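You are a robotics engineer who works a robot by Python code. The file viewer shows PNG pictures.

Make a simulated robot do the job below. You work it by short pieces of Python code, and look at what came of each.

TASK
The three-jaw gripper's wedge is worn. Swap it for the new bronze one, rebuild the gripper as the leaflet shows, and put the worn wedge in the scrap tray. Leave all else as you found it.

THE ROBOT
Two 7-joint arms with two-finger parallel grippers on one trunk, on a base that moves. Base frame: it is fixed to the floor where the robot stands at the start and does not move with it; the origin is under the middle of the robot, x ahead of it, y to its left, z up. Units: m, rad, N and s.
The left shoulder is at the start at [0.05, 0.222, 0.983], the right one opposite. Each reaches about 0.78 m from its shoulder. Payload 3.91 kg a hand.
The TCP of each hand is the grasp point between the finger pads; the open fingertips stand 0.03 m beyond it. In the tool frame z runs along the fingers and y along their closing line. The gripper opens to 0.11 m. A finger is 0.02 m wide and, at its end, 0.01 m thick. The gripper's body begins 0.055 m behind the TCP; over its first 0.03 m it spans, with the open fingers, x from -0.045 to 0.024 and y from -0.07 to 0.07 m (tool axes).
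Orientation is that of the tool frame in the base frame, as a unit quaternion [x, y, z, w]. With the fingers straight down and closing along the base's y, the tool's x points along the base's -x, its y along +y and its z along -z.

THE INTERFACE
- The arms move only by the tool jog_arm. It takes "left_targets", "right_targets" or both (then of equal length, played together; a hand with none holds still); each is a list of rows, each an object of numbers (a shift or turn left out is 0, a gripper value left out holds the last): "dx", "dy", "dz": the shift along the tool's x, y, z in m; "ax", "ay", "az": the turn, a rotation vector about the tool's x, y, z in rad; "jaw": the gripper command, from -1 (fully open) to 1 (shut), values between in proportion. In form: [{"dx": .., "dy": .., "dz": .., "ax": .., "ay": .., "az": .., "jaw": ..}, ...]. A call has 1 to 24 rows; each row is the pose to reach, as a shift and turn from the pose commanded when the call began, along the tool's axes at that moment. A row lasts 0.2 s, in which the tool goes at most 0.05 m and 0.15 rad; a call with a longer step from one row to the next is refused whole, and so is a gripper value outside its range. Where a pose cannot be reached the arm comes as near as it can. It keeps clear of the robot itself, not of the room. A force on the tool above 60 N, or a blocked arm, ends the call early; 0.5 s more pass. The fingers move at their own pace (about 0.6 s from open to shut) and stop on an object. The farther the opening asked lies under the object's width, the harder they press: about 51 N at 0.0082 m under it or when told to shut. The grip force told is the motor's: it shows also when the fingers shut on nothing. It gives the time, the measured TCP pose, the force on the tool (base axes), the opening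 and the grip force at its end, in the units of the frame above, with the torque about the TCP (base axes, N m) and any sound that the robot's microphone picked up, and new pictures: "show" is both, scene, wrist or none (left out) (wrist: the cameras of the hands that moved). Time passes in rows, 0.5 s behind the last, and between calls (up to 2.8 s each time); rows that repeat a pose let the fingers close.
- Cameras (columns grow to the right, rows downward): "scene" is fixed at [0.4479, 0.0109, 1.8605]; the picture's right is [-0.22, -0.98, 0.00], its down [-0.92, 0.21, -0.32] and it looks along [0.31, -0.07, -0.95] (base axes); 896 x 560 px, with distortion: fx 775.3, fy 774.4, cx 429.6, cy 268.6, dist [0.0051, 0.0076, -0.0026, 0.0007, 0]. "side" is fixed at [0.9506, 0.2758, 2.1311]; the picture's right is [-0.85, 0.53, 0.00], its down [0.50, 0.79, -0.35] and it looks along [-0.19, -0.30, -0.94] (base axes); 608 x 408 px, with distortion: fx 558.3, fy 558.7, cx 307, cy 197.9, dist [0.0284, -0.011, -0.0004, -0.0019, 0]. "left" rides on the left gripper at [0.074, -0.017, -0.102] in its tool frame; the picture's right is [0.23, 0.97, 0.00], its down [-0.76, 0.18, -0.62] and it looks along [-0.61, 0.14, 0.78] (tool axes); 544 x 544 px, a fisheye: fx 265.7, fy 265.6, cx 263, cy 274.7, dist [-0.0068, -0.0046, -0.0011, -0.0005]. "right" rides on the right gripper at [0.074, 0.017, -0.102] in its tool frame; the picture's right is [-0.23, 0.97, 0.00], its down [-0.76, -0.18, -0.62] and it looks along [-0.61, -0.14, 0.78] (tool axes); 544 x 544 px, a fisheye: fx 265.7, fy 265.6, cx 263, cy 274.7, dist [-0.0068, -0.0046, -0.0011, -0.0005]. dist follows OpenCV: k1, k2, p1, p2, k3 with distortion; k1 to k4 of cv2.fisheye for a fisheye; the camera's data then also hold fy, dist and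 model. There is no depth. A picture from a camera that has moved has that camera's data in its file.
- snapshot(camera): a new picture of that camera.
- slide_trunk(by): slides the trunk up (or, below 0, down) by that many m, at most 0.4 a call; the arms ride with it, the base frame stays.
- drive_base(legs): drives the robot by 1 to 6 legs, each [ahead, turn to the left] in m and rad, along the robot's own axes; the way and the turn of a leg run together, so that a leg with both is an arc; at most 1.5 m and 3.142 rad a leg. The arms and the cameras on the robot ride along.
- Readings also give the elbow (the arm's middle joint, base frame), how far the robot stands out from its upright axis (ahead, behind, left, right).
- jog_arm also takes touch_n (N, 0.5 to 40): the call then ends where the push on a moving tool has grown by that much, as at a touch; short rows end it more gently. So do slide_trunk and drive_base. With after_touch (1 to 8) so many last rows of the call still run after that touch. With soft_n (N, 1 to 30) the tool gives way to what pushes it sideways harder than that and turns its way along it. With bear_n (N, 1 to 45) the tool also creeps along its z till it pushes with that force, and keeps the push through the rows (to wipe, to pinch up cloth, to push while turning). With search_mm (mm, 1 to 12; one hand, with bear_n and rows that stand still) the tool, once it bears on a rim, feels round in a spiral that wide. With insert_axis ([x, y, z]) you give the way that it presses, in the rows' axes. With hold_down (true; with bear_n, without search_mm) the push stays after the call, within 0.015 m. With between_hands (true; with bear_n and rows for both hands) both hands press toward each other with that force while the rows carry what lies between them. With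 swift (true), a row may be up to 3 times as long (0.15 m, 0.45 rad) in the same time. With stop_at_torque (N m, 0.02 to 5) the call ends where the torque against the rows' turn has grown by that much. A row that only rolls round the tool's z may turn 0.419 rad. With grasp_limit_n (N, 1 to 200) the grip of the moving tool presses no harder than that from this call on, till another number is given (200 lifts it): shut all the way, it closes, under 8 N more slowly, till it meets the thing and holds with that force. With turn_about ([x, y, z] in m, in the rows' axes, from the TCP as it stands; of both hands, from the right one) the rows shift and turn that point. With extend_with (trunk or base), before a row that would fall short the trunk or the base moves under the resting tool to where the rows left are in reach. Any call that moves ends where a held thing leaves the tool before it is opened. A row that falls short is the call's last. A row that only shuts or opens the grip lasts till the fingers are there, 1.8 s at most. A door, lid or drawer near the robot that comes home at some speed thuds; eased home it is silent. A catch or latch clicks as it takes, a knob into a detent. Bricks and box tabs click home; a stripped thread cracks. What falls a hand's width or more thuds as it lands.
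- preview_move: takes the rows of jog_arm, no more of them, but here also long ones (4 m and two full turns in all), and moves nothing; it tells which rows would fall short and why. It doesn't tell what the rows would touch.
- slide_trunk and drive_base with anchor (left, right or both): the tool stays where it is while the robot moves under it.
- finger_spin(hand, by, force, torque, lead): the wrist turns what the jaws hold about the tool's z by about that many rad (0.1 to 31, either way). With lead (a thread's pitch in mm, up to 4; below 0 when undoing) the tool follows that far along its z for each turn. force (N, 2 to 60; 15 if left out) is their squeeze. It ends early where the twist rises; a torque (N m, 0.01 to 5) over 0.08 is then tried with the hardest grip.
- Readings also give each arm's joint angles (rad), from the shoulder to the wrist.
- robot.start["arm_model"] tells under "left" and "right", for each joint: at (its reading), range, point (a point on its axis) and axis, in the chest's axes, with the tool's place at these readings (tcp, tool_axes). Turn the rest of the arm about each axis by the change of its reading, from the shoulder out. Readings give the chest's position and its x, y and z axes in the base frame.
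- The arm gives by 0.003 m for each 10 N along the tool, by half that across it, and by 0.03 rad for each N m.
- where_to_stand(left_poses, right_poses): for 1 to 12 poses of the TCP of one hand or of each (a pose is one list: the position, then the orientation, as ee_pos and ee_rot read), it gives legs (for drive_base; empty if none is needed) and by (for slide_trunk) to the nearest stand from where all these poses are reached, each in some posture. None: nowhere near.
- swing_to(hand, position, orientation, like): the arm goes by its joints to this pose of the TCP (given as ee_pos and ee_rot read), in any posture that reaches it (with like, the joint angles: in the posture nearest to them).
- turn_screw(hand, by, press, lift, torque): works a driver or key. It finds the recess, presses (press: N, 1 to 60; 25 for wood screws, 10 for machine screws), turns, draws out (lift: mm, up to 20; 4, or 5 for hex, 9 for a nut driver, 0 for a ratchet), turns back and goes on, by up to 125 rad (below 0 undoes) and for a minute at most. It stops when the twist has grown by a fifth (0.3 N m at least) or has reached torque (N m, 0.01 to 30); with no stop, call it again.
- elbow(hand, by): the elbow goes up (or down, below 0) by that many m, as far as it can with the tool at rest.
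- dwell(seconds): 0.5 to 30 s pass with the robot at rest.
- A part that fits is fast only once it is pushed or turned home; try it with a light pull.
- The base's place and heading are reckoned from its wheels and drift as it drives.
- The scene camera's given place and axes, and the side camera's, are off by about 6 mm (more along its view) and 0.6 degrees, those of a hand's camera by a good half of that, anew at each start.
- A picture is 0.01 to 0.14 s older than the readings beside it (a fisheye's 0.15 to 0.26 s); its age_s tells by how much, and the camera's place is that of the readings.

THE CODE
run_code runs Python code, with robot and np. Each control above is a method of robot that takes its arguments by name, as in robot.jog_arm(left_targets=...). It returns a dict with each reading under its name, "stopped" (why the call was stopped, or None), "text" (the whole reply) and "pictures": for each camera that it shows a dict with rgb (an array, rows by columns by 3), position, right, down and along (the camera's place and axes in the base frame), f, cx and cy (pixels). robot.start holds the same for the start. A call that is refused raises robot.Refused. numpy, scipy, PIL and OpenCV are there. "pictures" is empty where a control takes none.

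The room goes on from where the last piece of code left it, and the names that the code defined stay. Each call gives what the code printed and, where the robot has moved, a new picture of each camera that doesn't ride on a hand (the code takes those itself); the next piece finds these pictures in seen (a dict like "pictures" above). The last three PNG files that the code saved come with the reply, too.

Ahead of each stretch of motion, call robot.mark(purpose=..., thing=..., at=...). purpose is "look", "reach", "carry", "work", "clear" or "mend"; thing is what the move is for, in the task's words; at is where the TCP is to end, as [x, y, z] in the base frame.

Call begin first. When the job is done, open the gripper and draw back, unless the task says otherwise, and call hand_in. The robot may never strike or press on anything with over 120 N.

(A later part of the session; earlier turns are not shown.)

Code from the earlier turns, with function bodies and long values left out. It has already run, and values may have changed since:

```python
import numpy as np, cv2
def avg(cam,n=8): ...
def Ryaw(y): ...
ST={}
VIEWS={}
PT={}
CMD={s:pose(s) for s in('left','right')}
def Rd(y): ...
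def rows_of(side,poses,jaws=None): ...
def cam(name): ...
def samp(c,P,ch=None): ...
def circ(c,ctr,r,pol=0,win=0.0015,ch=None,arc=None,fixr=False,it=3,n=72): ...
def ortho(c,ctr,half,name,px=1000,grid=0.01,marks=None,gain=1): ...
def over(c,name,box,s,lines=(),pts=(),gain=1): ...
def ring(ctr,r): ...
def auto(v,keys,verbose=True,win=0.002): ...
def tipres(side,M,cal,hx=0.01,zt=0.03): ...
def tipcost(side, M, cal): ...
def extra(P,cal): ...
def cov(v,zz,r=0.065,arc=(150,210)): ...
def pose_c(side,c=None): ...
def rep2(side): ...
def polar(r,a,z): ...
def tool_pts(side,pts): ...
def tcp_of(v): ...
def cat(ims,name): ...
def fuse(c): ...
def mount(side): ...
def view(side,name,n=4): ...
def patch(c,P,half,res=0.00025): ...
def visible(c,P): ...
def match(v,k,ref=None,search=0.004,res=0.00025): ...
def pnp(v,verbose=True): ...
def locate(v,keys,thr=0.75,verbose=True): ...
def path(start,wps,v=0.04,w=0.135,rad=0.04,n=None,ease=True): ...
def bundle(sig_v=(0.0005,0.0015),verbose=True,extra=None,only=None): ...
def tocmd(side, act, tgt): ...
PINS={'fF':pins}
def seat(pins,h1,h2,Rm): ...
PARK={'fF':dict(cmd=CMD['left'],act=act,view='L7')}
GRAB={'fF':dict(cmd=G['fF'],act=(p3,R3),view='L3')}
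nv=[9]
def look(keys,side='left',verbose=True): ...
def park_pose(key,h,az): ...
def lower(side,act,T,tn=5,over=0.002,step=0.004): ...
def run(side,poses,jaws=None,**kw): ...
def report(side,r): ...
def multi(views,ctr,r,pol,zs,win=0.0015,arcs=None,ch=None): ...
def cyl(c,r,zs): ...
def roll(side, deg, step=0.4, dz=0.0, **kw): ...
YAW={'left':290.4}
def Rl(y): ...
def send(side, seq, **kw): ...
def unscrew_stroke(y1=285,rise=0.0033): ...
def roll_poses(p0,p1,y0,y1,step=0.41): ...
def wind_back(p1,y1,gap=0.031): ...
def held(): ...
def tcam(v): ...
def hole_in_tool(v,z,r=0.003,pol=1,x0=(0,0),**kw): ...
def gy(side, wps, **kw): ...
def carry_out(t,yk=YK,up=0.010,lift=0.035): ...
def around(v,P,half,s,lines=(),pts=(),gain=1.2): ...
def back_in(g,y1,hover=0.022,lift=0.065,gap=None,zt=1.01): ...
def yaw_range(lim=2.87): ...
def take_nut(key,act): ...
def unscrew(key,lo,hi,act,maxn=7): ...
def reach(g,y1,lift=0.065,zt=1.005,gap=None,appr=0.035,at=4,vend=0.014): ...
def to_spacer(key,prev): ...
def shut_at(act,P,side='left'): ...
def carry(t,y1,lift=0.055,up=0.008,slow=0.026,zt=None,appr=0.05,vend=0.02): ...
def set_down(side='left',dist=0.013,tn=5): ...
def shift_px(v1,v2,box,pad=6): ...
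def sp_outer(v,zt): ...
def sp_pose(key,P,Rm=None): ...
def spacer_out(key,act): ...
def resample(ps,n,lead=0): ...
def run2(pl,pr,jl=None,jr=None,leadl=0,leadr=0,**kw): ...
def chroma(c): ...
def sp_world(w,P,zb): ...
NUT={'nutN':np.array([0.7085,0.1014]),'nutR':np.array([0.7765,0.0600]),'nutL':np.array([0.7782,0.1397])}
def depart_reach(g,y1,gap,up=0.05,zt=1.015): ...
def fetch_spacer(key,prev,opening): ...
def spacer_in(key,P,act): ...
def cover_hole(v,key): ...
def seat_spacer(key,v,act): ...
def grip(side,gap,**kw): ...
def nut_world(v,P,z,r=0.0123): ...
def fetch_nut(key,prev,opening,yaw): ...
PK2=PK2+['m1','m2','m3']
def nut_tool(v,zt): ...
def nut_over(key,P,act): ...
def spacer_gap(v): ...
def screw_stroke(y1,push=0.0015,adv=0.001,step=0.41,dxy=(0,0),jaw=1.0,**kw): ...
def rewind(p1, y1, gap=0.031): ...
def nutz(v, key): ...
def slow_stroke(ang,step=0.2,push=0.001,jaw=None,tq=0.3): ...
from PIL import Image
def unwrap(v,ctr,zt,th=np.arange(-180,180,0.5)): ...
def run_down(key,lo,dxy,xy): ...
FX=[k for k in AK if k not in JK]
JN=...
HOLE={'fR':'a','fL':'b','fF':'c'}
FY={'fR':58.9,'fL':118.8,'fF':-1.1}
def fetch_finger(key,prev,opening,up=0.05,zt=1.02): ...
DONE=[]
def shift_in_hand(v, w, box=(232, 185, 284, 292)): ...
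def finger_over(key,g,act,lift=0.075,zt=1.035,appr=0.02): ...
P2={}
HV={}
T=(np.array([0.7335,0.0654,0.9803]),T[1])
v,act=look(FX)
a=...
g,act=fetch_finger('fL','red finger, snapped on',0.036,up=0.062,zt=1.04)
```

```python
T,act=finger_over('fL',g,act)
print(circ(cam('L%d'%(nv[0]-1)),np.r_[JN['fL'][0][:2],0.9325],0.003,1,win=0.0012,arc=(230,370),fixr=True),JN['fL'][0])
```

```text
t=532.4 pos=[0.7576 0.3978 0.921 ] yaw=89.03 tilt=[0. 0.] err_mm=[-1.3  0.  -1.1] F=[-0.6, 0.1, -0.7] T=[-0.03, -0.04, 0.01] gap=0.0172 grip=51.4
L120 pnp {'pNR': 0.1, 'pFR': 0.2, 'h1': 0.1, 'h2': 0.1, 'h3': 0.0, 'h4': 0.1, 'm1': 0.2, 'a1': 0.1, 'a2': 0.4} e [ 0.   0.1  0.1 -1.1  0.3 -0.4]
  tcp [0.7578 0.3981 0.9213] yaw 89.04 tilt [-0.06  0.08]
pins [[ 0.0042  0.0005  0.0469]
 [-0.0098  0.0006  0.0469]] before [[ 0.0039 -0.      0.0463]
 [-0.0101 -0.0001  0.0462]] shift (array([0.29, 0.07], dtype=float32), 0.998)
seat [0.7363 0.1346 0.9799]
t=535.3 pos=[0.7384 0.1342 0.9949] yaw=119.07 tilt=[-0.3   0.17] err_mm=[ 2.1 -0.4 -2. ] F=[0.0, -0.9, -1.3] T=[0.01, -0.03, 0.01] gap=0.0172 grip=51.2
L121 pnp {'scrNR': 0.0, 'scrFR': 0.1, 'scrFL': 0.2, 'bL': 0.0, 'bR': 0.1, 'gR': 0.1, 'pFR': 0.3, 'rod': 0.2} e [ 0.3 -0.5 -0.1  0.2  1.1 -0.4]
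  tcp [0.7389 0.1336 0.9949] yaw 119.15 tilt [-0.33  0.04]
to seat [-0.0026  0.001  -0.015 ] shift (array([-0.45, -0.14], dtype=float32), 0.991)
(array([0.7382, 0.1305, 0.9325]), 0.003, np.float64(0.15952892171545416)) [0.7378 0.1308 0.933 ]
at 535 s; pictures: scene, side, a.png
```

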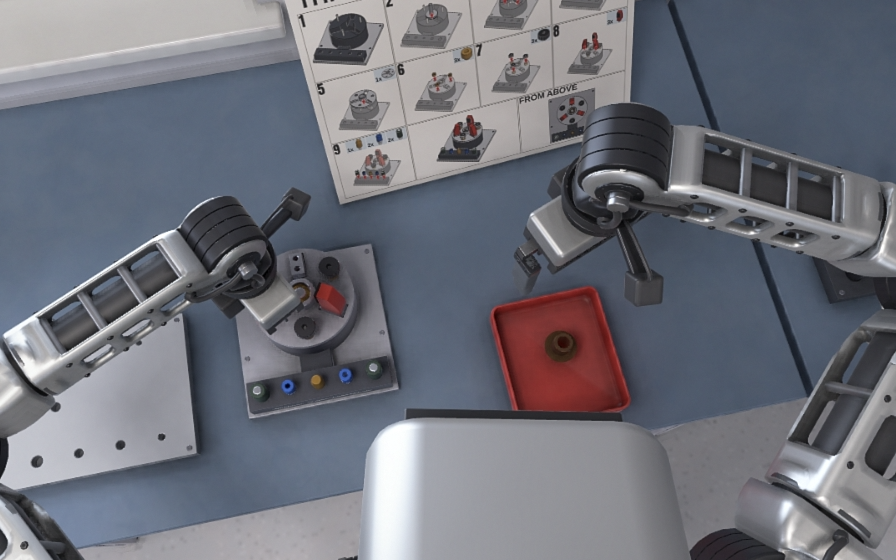

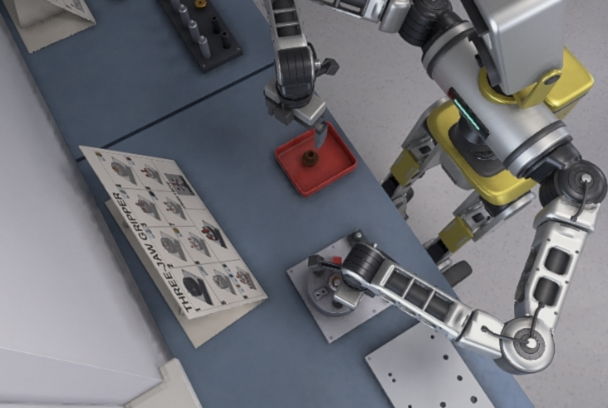

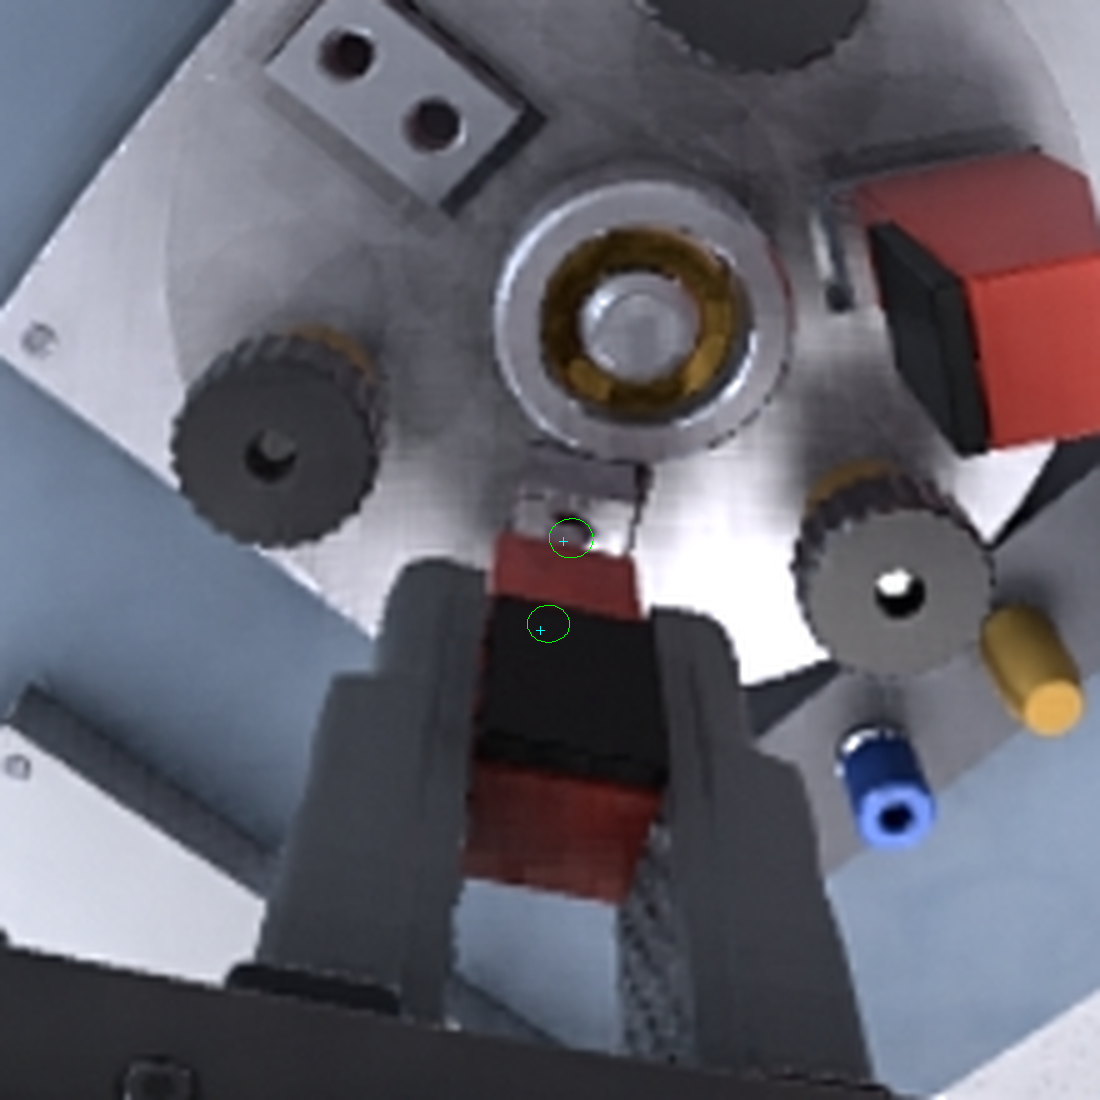

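```python
def press_in(key,T,act,k=1.0):
    pc,Rc=tocmd('left',act,T); p=CMD['left'][0]; xy=p[:2]+(pc[:2]-p[:2])*k; h=p[2]-pc[2]
    ds=[h-0.001,h-0.003]+list(np.linspace(h-0.003,0.002,5)[1:])+[0,-0.002,-0.004]
    r=run('left',[(np.r_[xy,pc[2]+d],Rc) for d in ds],touch_n=6)
    v,act=look(FX); print('to seat',T[0]-act[0],'shift',shift_in_hand(v,HV[key]))
    a=[Image.fromarray((VIEWS[w]['rgb']*1.3).clip(0,255).astype(np.uint8)).crop((190,140,330,310)).resize((700,850),Image.LANCZOS) for w in (v,GRAB[key]['view'])]
    cat(a,'a.png'); return act
T=(np.array([0.7359,0.1342,0.9799]),T[1])
act=press_in('fL',T,act,0.88)
```

```text
t=537.4 pos=[0.7345 0.1347 0.9799] yaw=118.66 tilt=[0.16 0.04] err_mm=[ 0.9 -0.4  2. ] F=[-0.3, 0.8, 4.8] T=[0.07, 0.07, 0.01] gap=0.0172 grip=51.2
   > heard: snap
L122 pnp {'scrNR': 0.1, 'scrFR': 0.0, 'scrFL': 0.1, 'bL': 0.1, 'bR': 0.1, 'gR': 0.2, 'pFR': 0.4, 'rod': 0.3} e [-0.1 -0.4  0.8 -0.4  0.2 -0.1]
  tcp [0.7351 0.1344 0.9791] yaw 118.68 tilt [ 0.17 -0.08]
to seat [ 0.0008 -0.0002  0.0008] shift (array([-0.3 , -0.15], dtype=float32), 0.966)
at 537 s; pictures: scene, side, a.png
```

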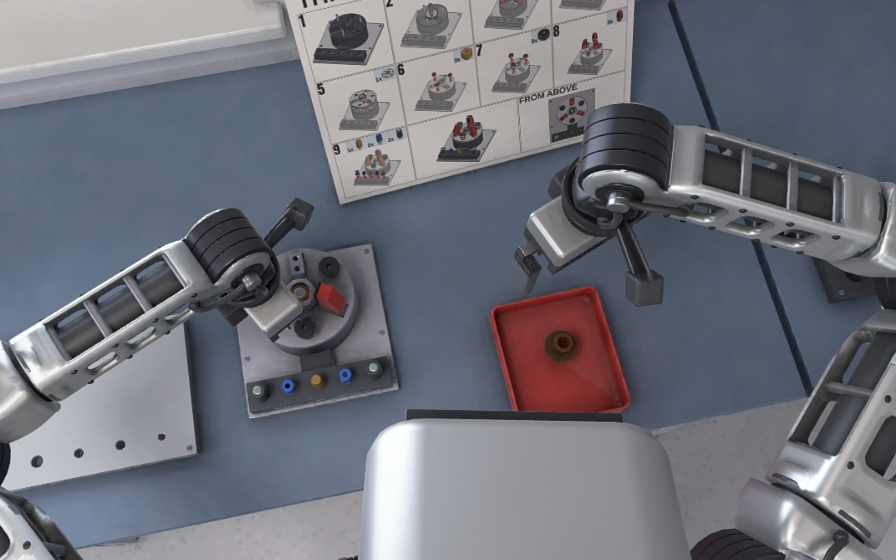

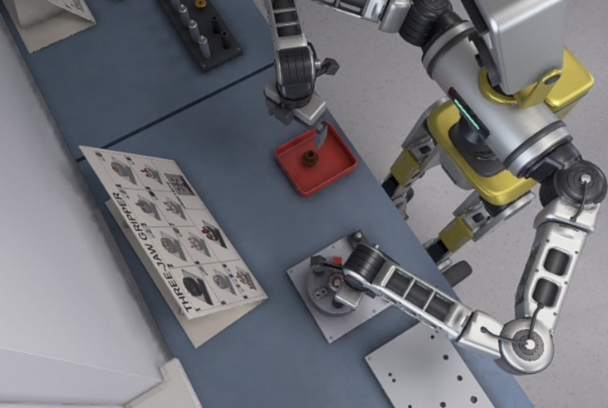

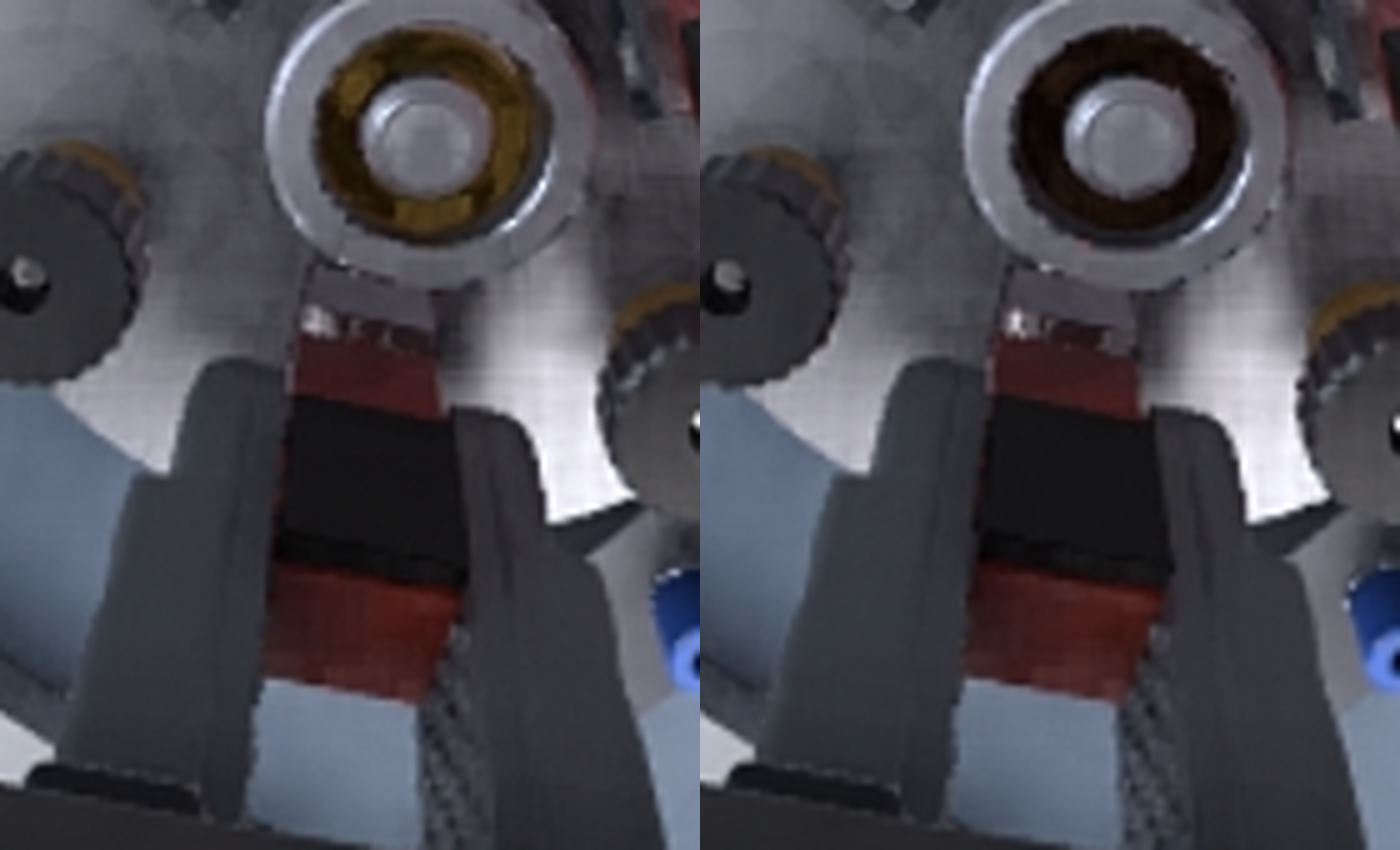

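```python
DONE.append('fL')
g,act=fetch_finger('fF','red finger, snapped on',0.036,up=0.064,zt=1.04)
```

```text
t=538.2 pos=[0.7351 0.1347 0.9783] yaw=118.82 tilt=[ 0.2  -0.12] err_mm=[ 1.5 -0.4 -1.2] F=[-0.5, 0.7, -0.1] T=[-0.01, 0.01, 0.01] gap=0.0364 grip=0.1
t=541.6 pos=[0.7564 0.4745 0.9228] yaw=88.86 tilt=[-0.24  0.25] err_mm=[-1.9 -0.1 -0. ] F=[-0.4, 0.3, -0.7] T=[0.02, 0.0, 0.0] gap=0.0364 grip=0.2
L123 pnp {'h2': 0.3, 'h3': 0.2, 'h4': 0.1, 'h5': 0.3, 'm1': 0.1, 'm2': 0.7, 'b1': 0.4, 'b2': 0.3} e [-1.6 -0.3 -1.4  0.3  0.1 -0.5]
  tcp [0.7576 0.4739 0.9229] yaw 88.96 tilt [-0.27  0.24]
to the parked grasp [ 0.0007  0.0007 -0.0001]
at 542 s; pictures: scene, side, a.png
```

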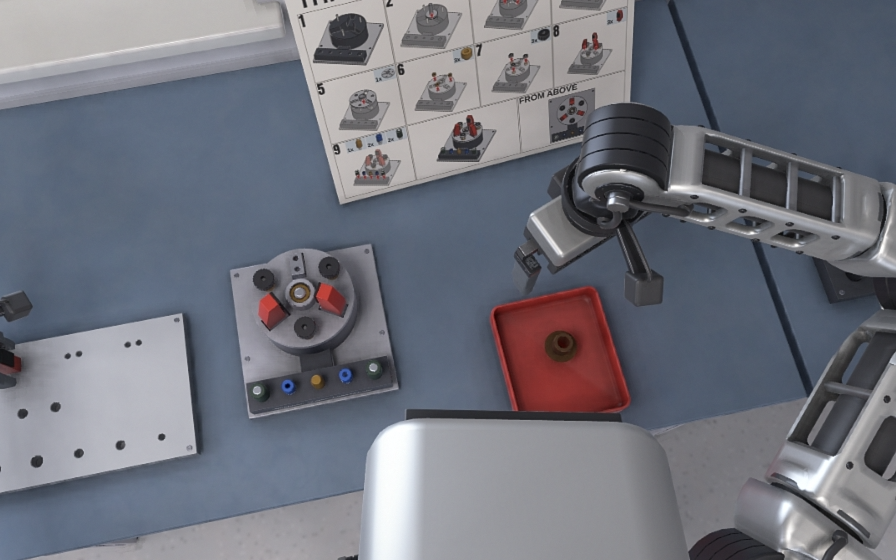

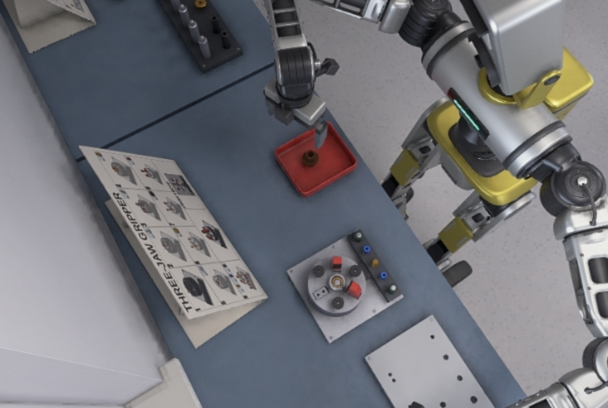

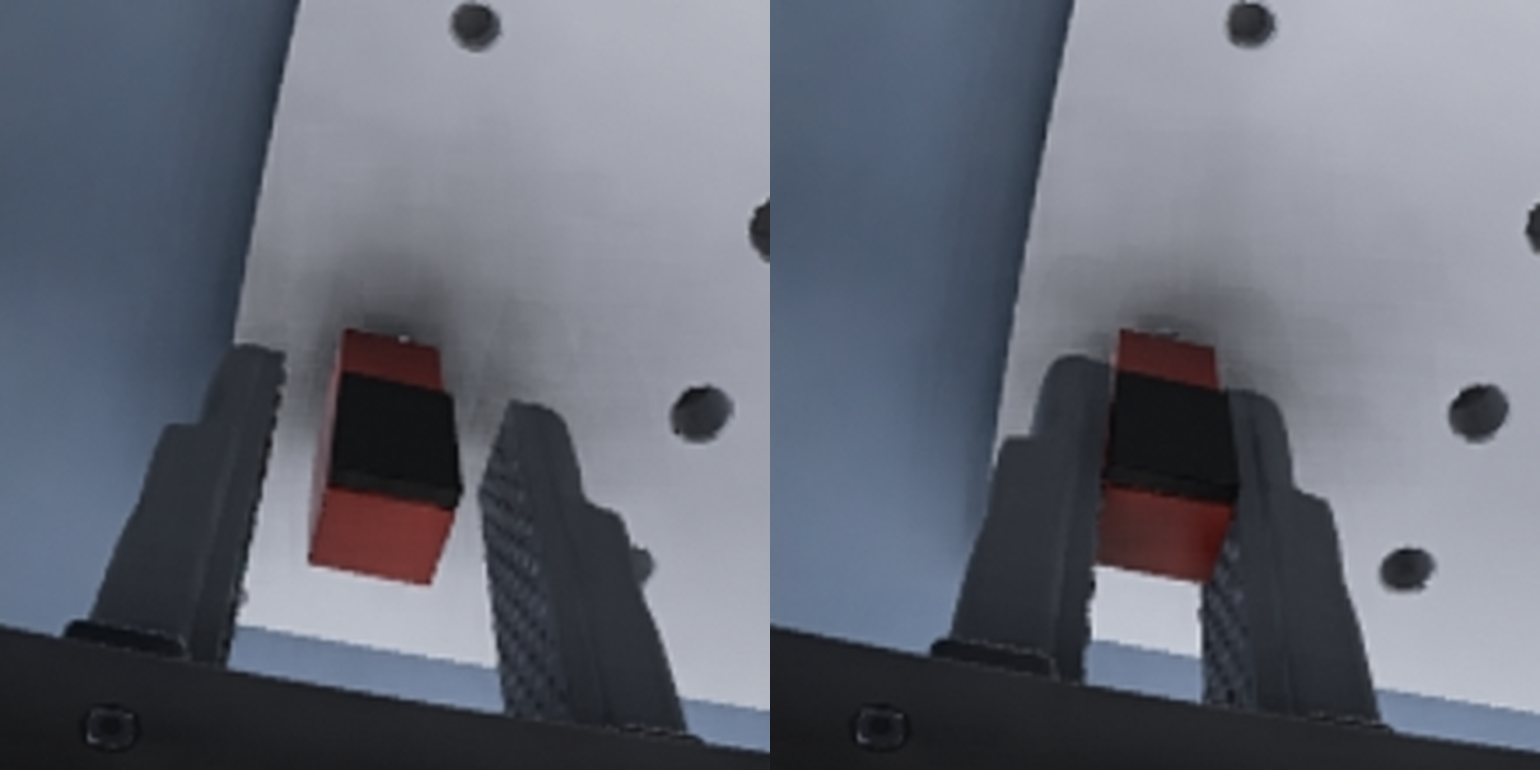

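```python
T,act=finger_over('fF',g,act,lift=0.07,zt=1.04,appr=0.03)
print(circ(cam('L%d'%(nv[0]-1)),np.r_[JN['fF'][0][:2],0.9325],0.003,1,win=0.0012,arc=(110,250),fixr=True),JN['fF'][0])
```

```text
t=542.5 pos=[0.7577 0.4749 0.9229] yaw=88.87 tilt=[-0.08  0.24] err_mm=[-1.3 -0.5  0.2] F=[2.1, -1.2, -0.2] T=[-0.01, -0.05, 0.01] gap=0.017 grip=51.2
L124 pnp {'h2': 0.2, 'h3': 0.0, 'h4': 0.1, 'h5': 0.2, 'm1': 0.2, 'm2': 0.5, 'm3': 0.1, 'b1': 0.5, 'b2': 0.5} e [-0.1 -0.6 -0.   0.3 -0.  -0.3]
  tcp [0.7579 0.4738 0.9226] yaw 88.95 tilt [-0.13  0.23]
pins [[ 0.0053 -0.0008  0.0479]
 [-0.0086 -0.0009  0.048 ]] before [[ 0.0049 -0.0001  0.0478]
 [-0.009   0.      0.0479]] shift (array([0.01, 0.89], dtype=float32), 0.995)
seat [0.794  0.1007 0.981 ]
t=546.0 pos=[0.7938 0.0999 0.9963] yaw=-0.46 tilt=[-0.11  0.12] err_mm=[-0.2 -0.8 -1.7] F=[-0.1, 0.0, -0.4] T=[-0.07, 0.0, 0.0] gap=0.017 grip=51.1
L125 pnp {'scrNR': 0.2, 'scrNL': 0.0, 'scrFR': 0.1, 'bL': 0.1, 'gL': 0.1, 'pFR': 0.2, 'pFL': 0.1, 'rod': 0.5, 'h1': 0.1} e [-1.1  0.3 -0.4  0.5 -0.4  1.3]
  tcp [0.7941 0.0999 0.9967] yaw -0.53 tilt [-0.13  0.15]
to seat [-0.0001  0.0007 -0.0157] shift (array([-0.31, -0.15], dtype=float32), 0.973)
(array([0.7885, 0.1002, 0.9325]), 0.003, np.float64(0.07485981882006973)) [0.7886 0.0999 0.933 ]
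at 546 s; pictures: scene, side, a.png
```

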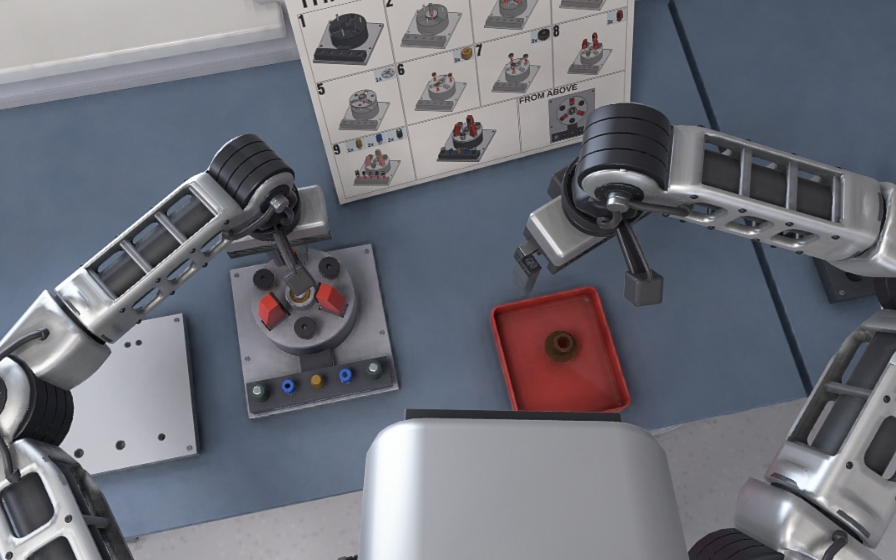

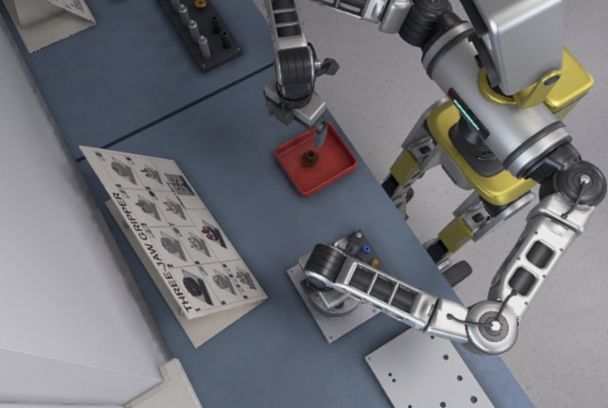

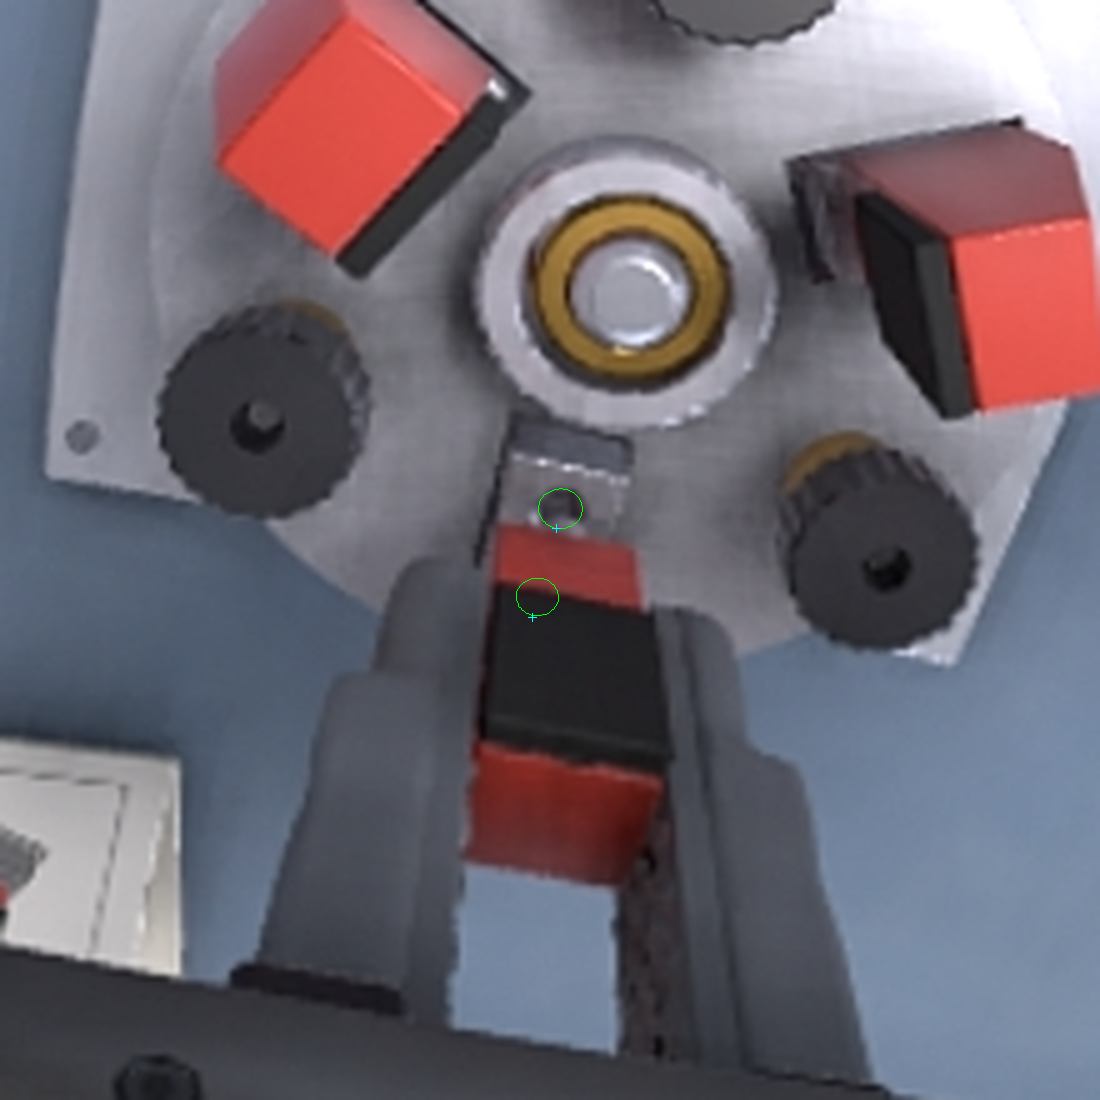

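```python
T=(np.array([0.7935,0.1001,0.981]),T[1])
act=press_in('fF',T,act,1.0)
```

```text
t=548.5 pos=[0.7948 0.1001 0.9809] yaw=-1.49 tilt=[0. 0.] err_mm=[ 1.4 -0.7  0. ] F=[-0.9, -2.2, 0.1] T=[-0.09, -0.02, 0.0] gap=0.017 grip=51.0
   > heard: snap
   > stopped in row 9 (left hand): the force on the tool changed by as much as was asked; the commanded pose now lies on the row's line, as far along as the tool got
L126 pnp {'scrNR': 0.2, 'scrNL': 0.2, 'scrFR': 0.1, 'bL': 0.1, 'gL': 0.0, 'pFR': 0.2, 'pFL': 0.2, 'rod': 0.4} e [-0.3 -0.1 -0.1  1.2  0.6 -1.1]
  tcp [0.7944 0.0998 0.9808] yaw -1.36 tilt [-0.1  -0.02]
to seat [-0.0009  0.0003  0.0002] shift (array([-0.2 , -0.03], dtype=float32), 0.978)
at 549 s; pictures: scene, side, a.png
```

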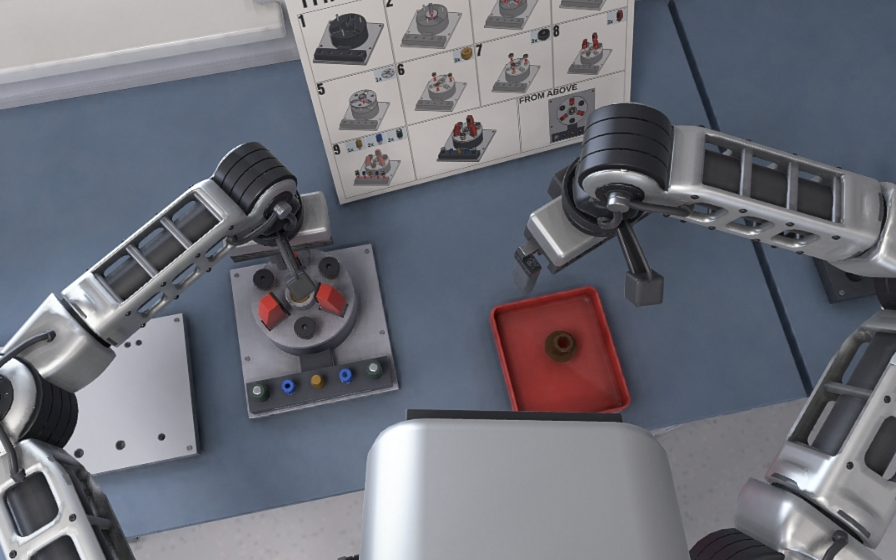

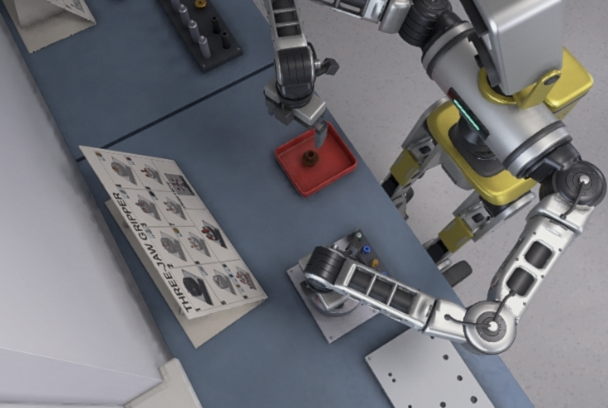

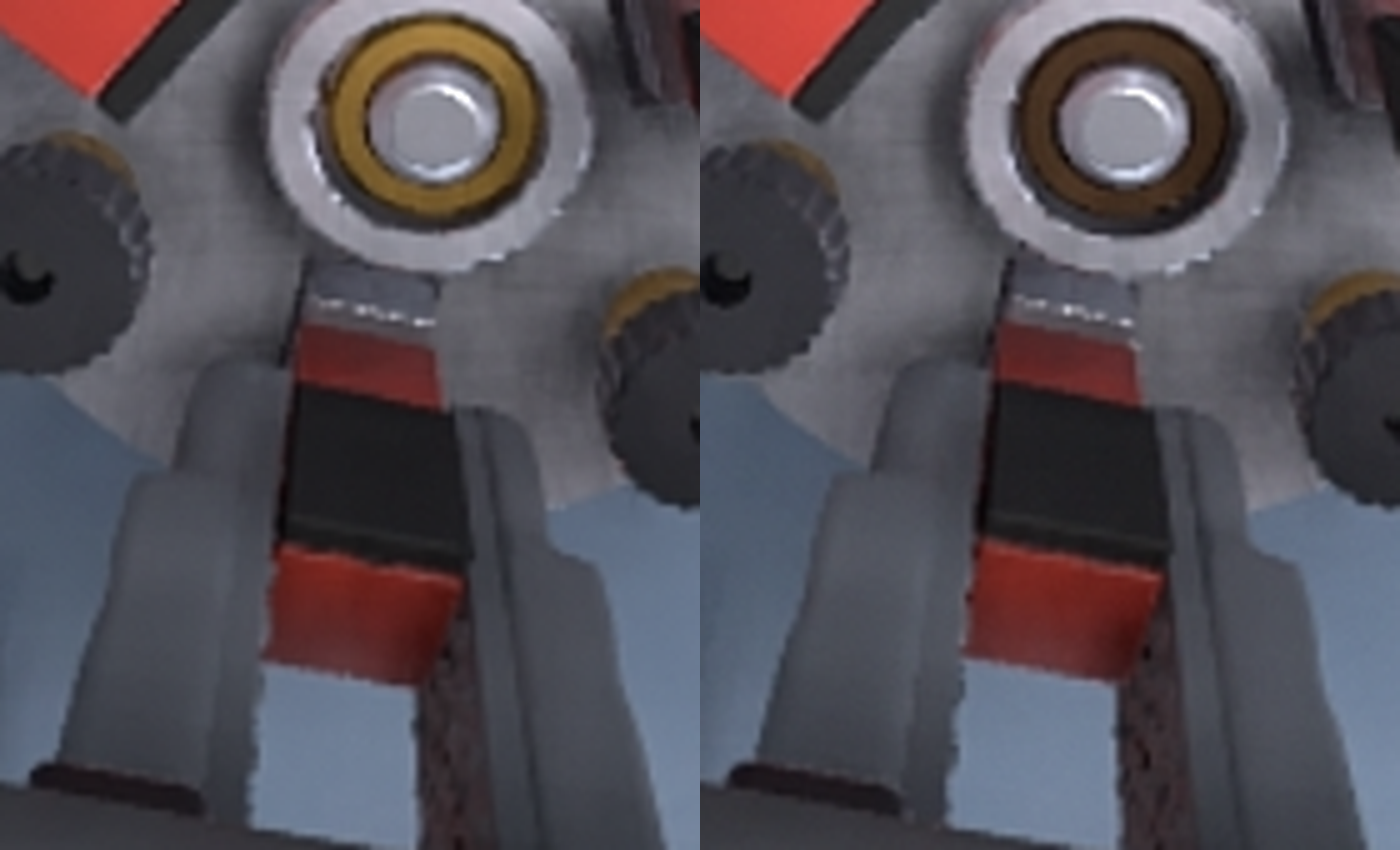

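```python
for a,b in (('L126','L3'),('L122','L9'),('L118','L13')):
    print(a,b,{k:(round(float(nutz(a,k)),4),round(float(nutz(b,k)),4)) for k in NUT})
end=np.array([0.68,0.32,1.13])
robot.mark(purpose='clear',thing='rebuilt three-jaw gripper',at=end.tolist())
grip('left',0.036)
p=CMD['left'][0]; y0=YAW['left']
r=gy('left',[(p+[0,0,0.024],y0),(p+[0,0,0.085],y0),(end,y0)],v=[0.025,0.035,0.045,0.04],rad=[0.005,0.035],gap=0.11,at=5)
S=avg('scene'); D=avg('side')
print(type(S),[k for k in VIEWS if k[0] not in 'LR'])
```

```text
L126 L3 {'nutN': (0.9463, 0.9466), 'nutR': (0.9539, 0.9536), 'nutL': (0.9534, 0.9534)}
L122 L9 {'nutN': (0.9525, 0.9528), 'nutR': (0.9462, 0.9467), 'nutL': (0.9531, 0.9532)}
L118 L13 {'nutN': (0.9529, 0.9527), 'nutR': (0.9533, 0.9534), 'nutL': (0.9544, 0.9554)}
t=549.1 pos=[0.7946 0.1017 0.9804] yaw=-1.38 tilt=[0. 0.] err_mm=[ 1.2  0.9 -0.5] F=[0.1, -0.2, 0.6] T=[-0.01, -0.03, -0.02] gap=0.0359 grip=0.0
t=551.7 pos=[0.6821 0.3186 1.1313] yaw=-0.92 tilt=[-0.   -0.11] err_mm=[ 2.1 -1.4  1.3] F=[0.6, 0.1, -0.5] T=[0.01, 0.0, 0.05] gap=0.11 grip=0.2
<class 'dict'> ['S0', 'D0', 'S1', 'D1', 'S2', 'D2', 'S3', 'D3', 'S4', 'S5', 'D5', 'S6', 'D6', 'S7', 'S8', 'D8']
at 552 s; pictures: scene, side
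```

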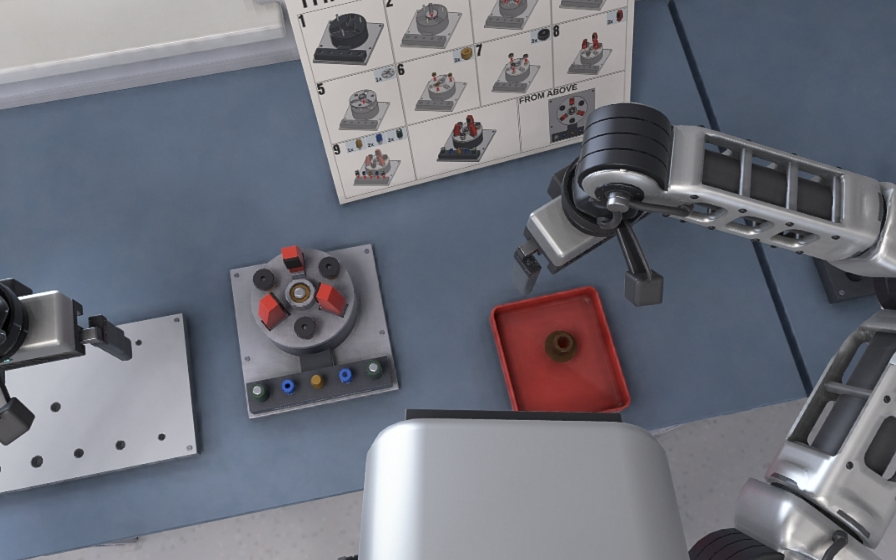

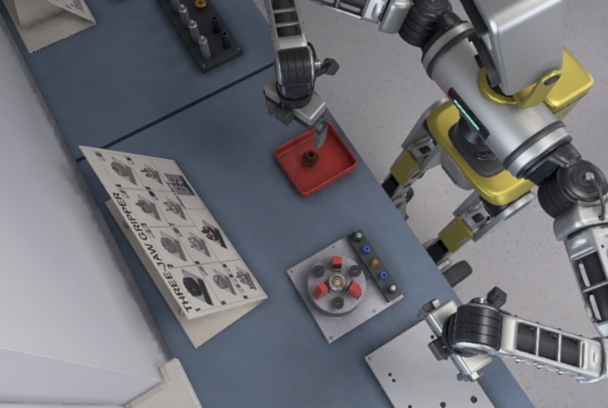

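```python
im=lambda c:Image.fromarray(np.clip(c['rgb'],0,255).astype(np.uint8))
cat([im(x).crop((215,225,415,425)).resize((800,800),Image.LANCZOS) for x in (VIEWS['S0'],S)],'a.png')
Image.fromarray(np.vstack([np.array(im(VIEWS['S0'])),np.array(im(S))])).save('b.png')
cat([im(VIEWS['D0']),im(D)],'c.png')
```

```text
at 552 s; pictures: a.png, b.png, c.png
```

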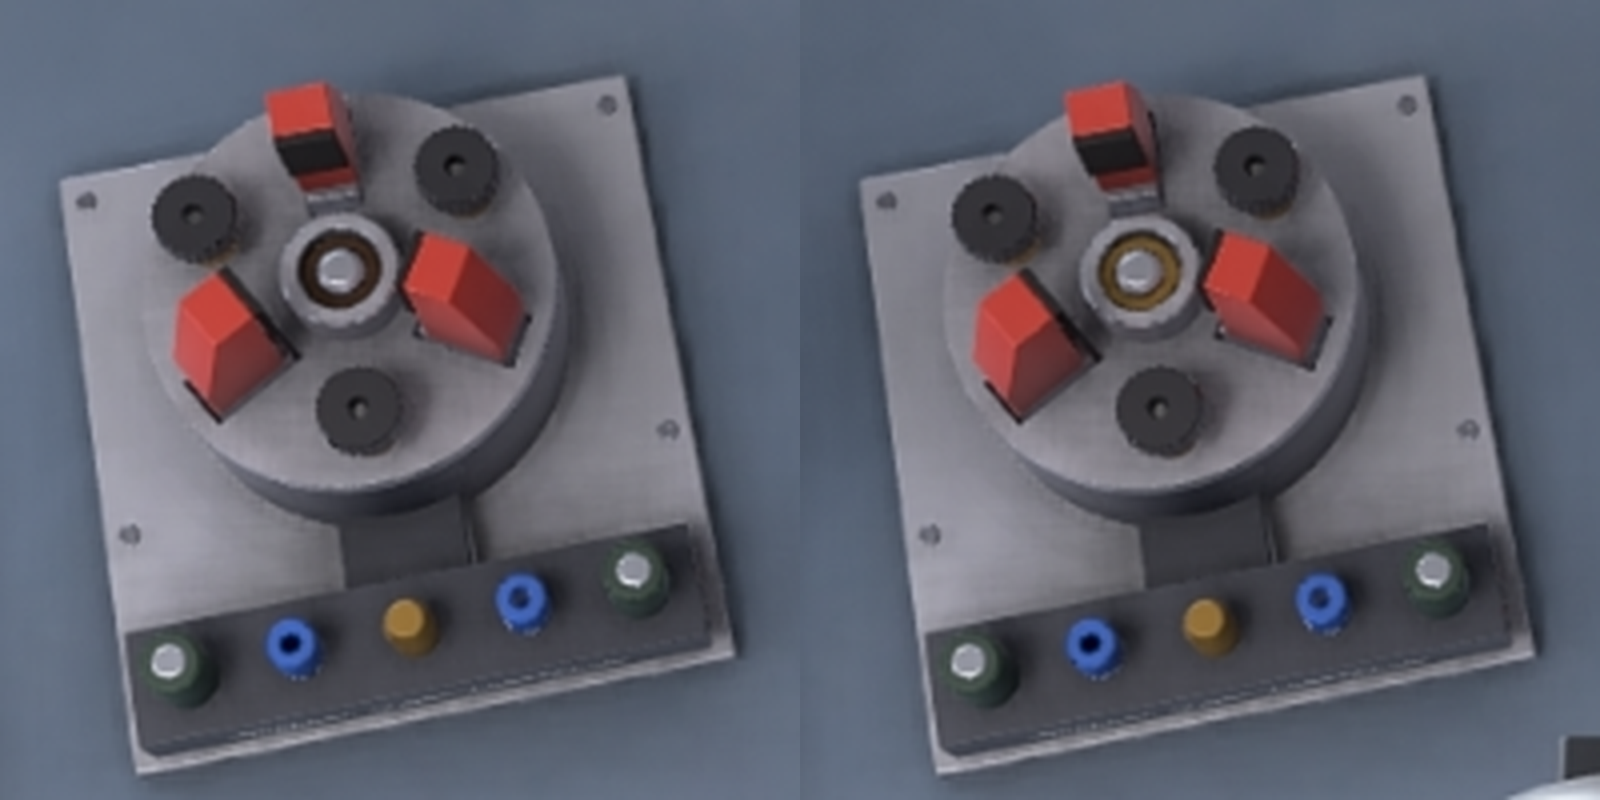

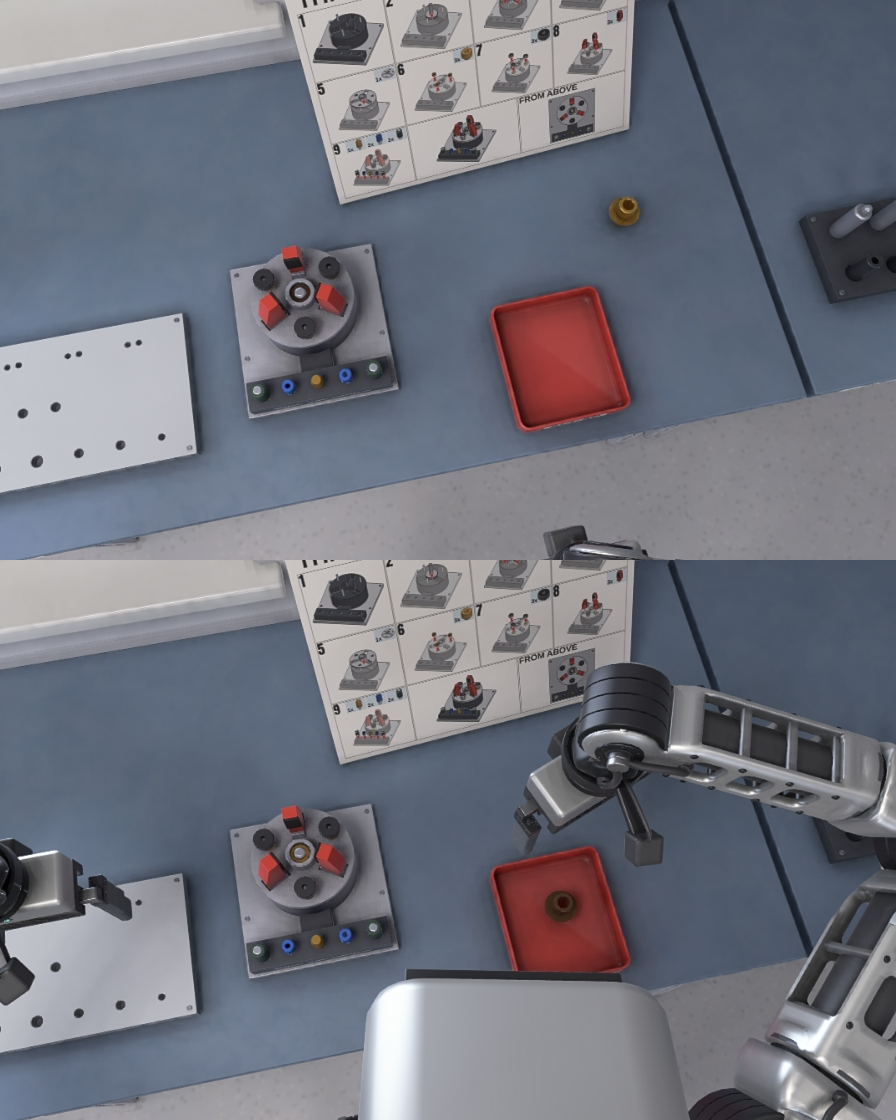

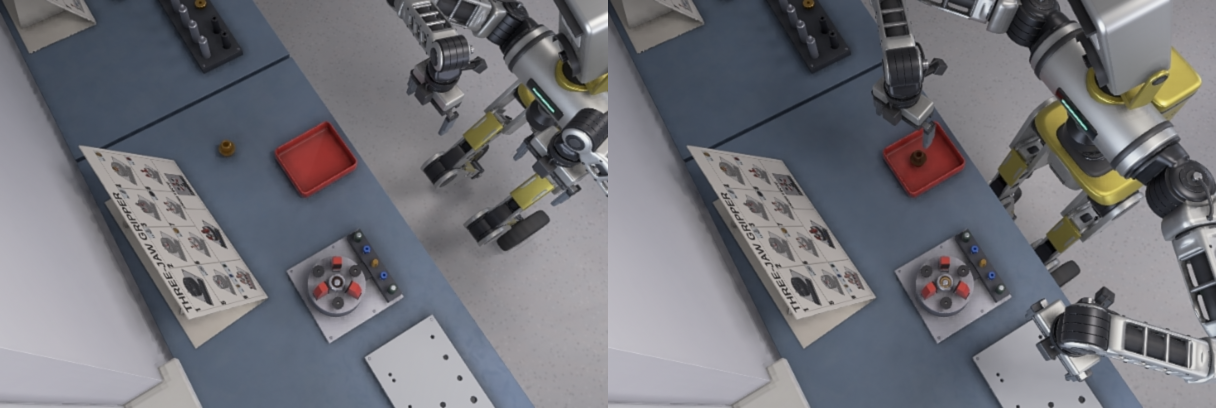

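Request:
hand_in()

```text
Handed in.
```

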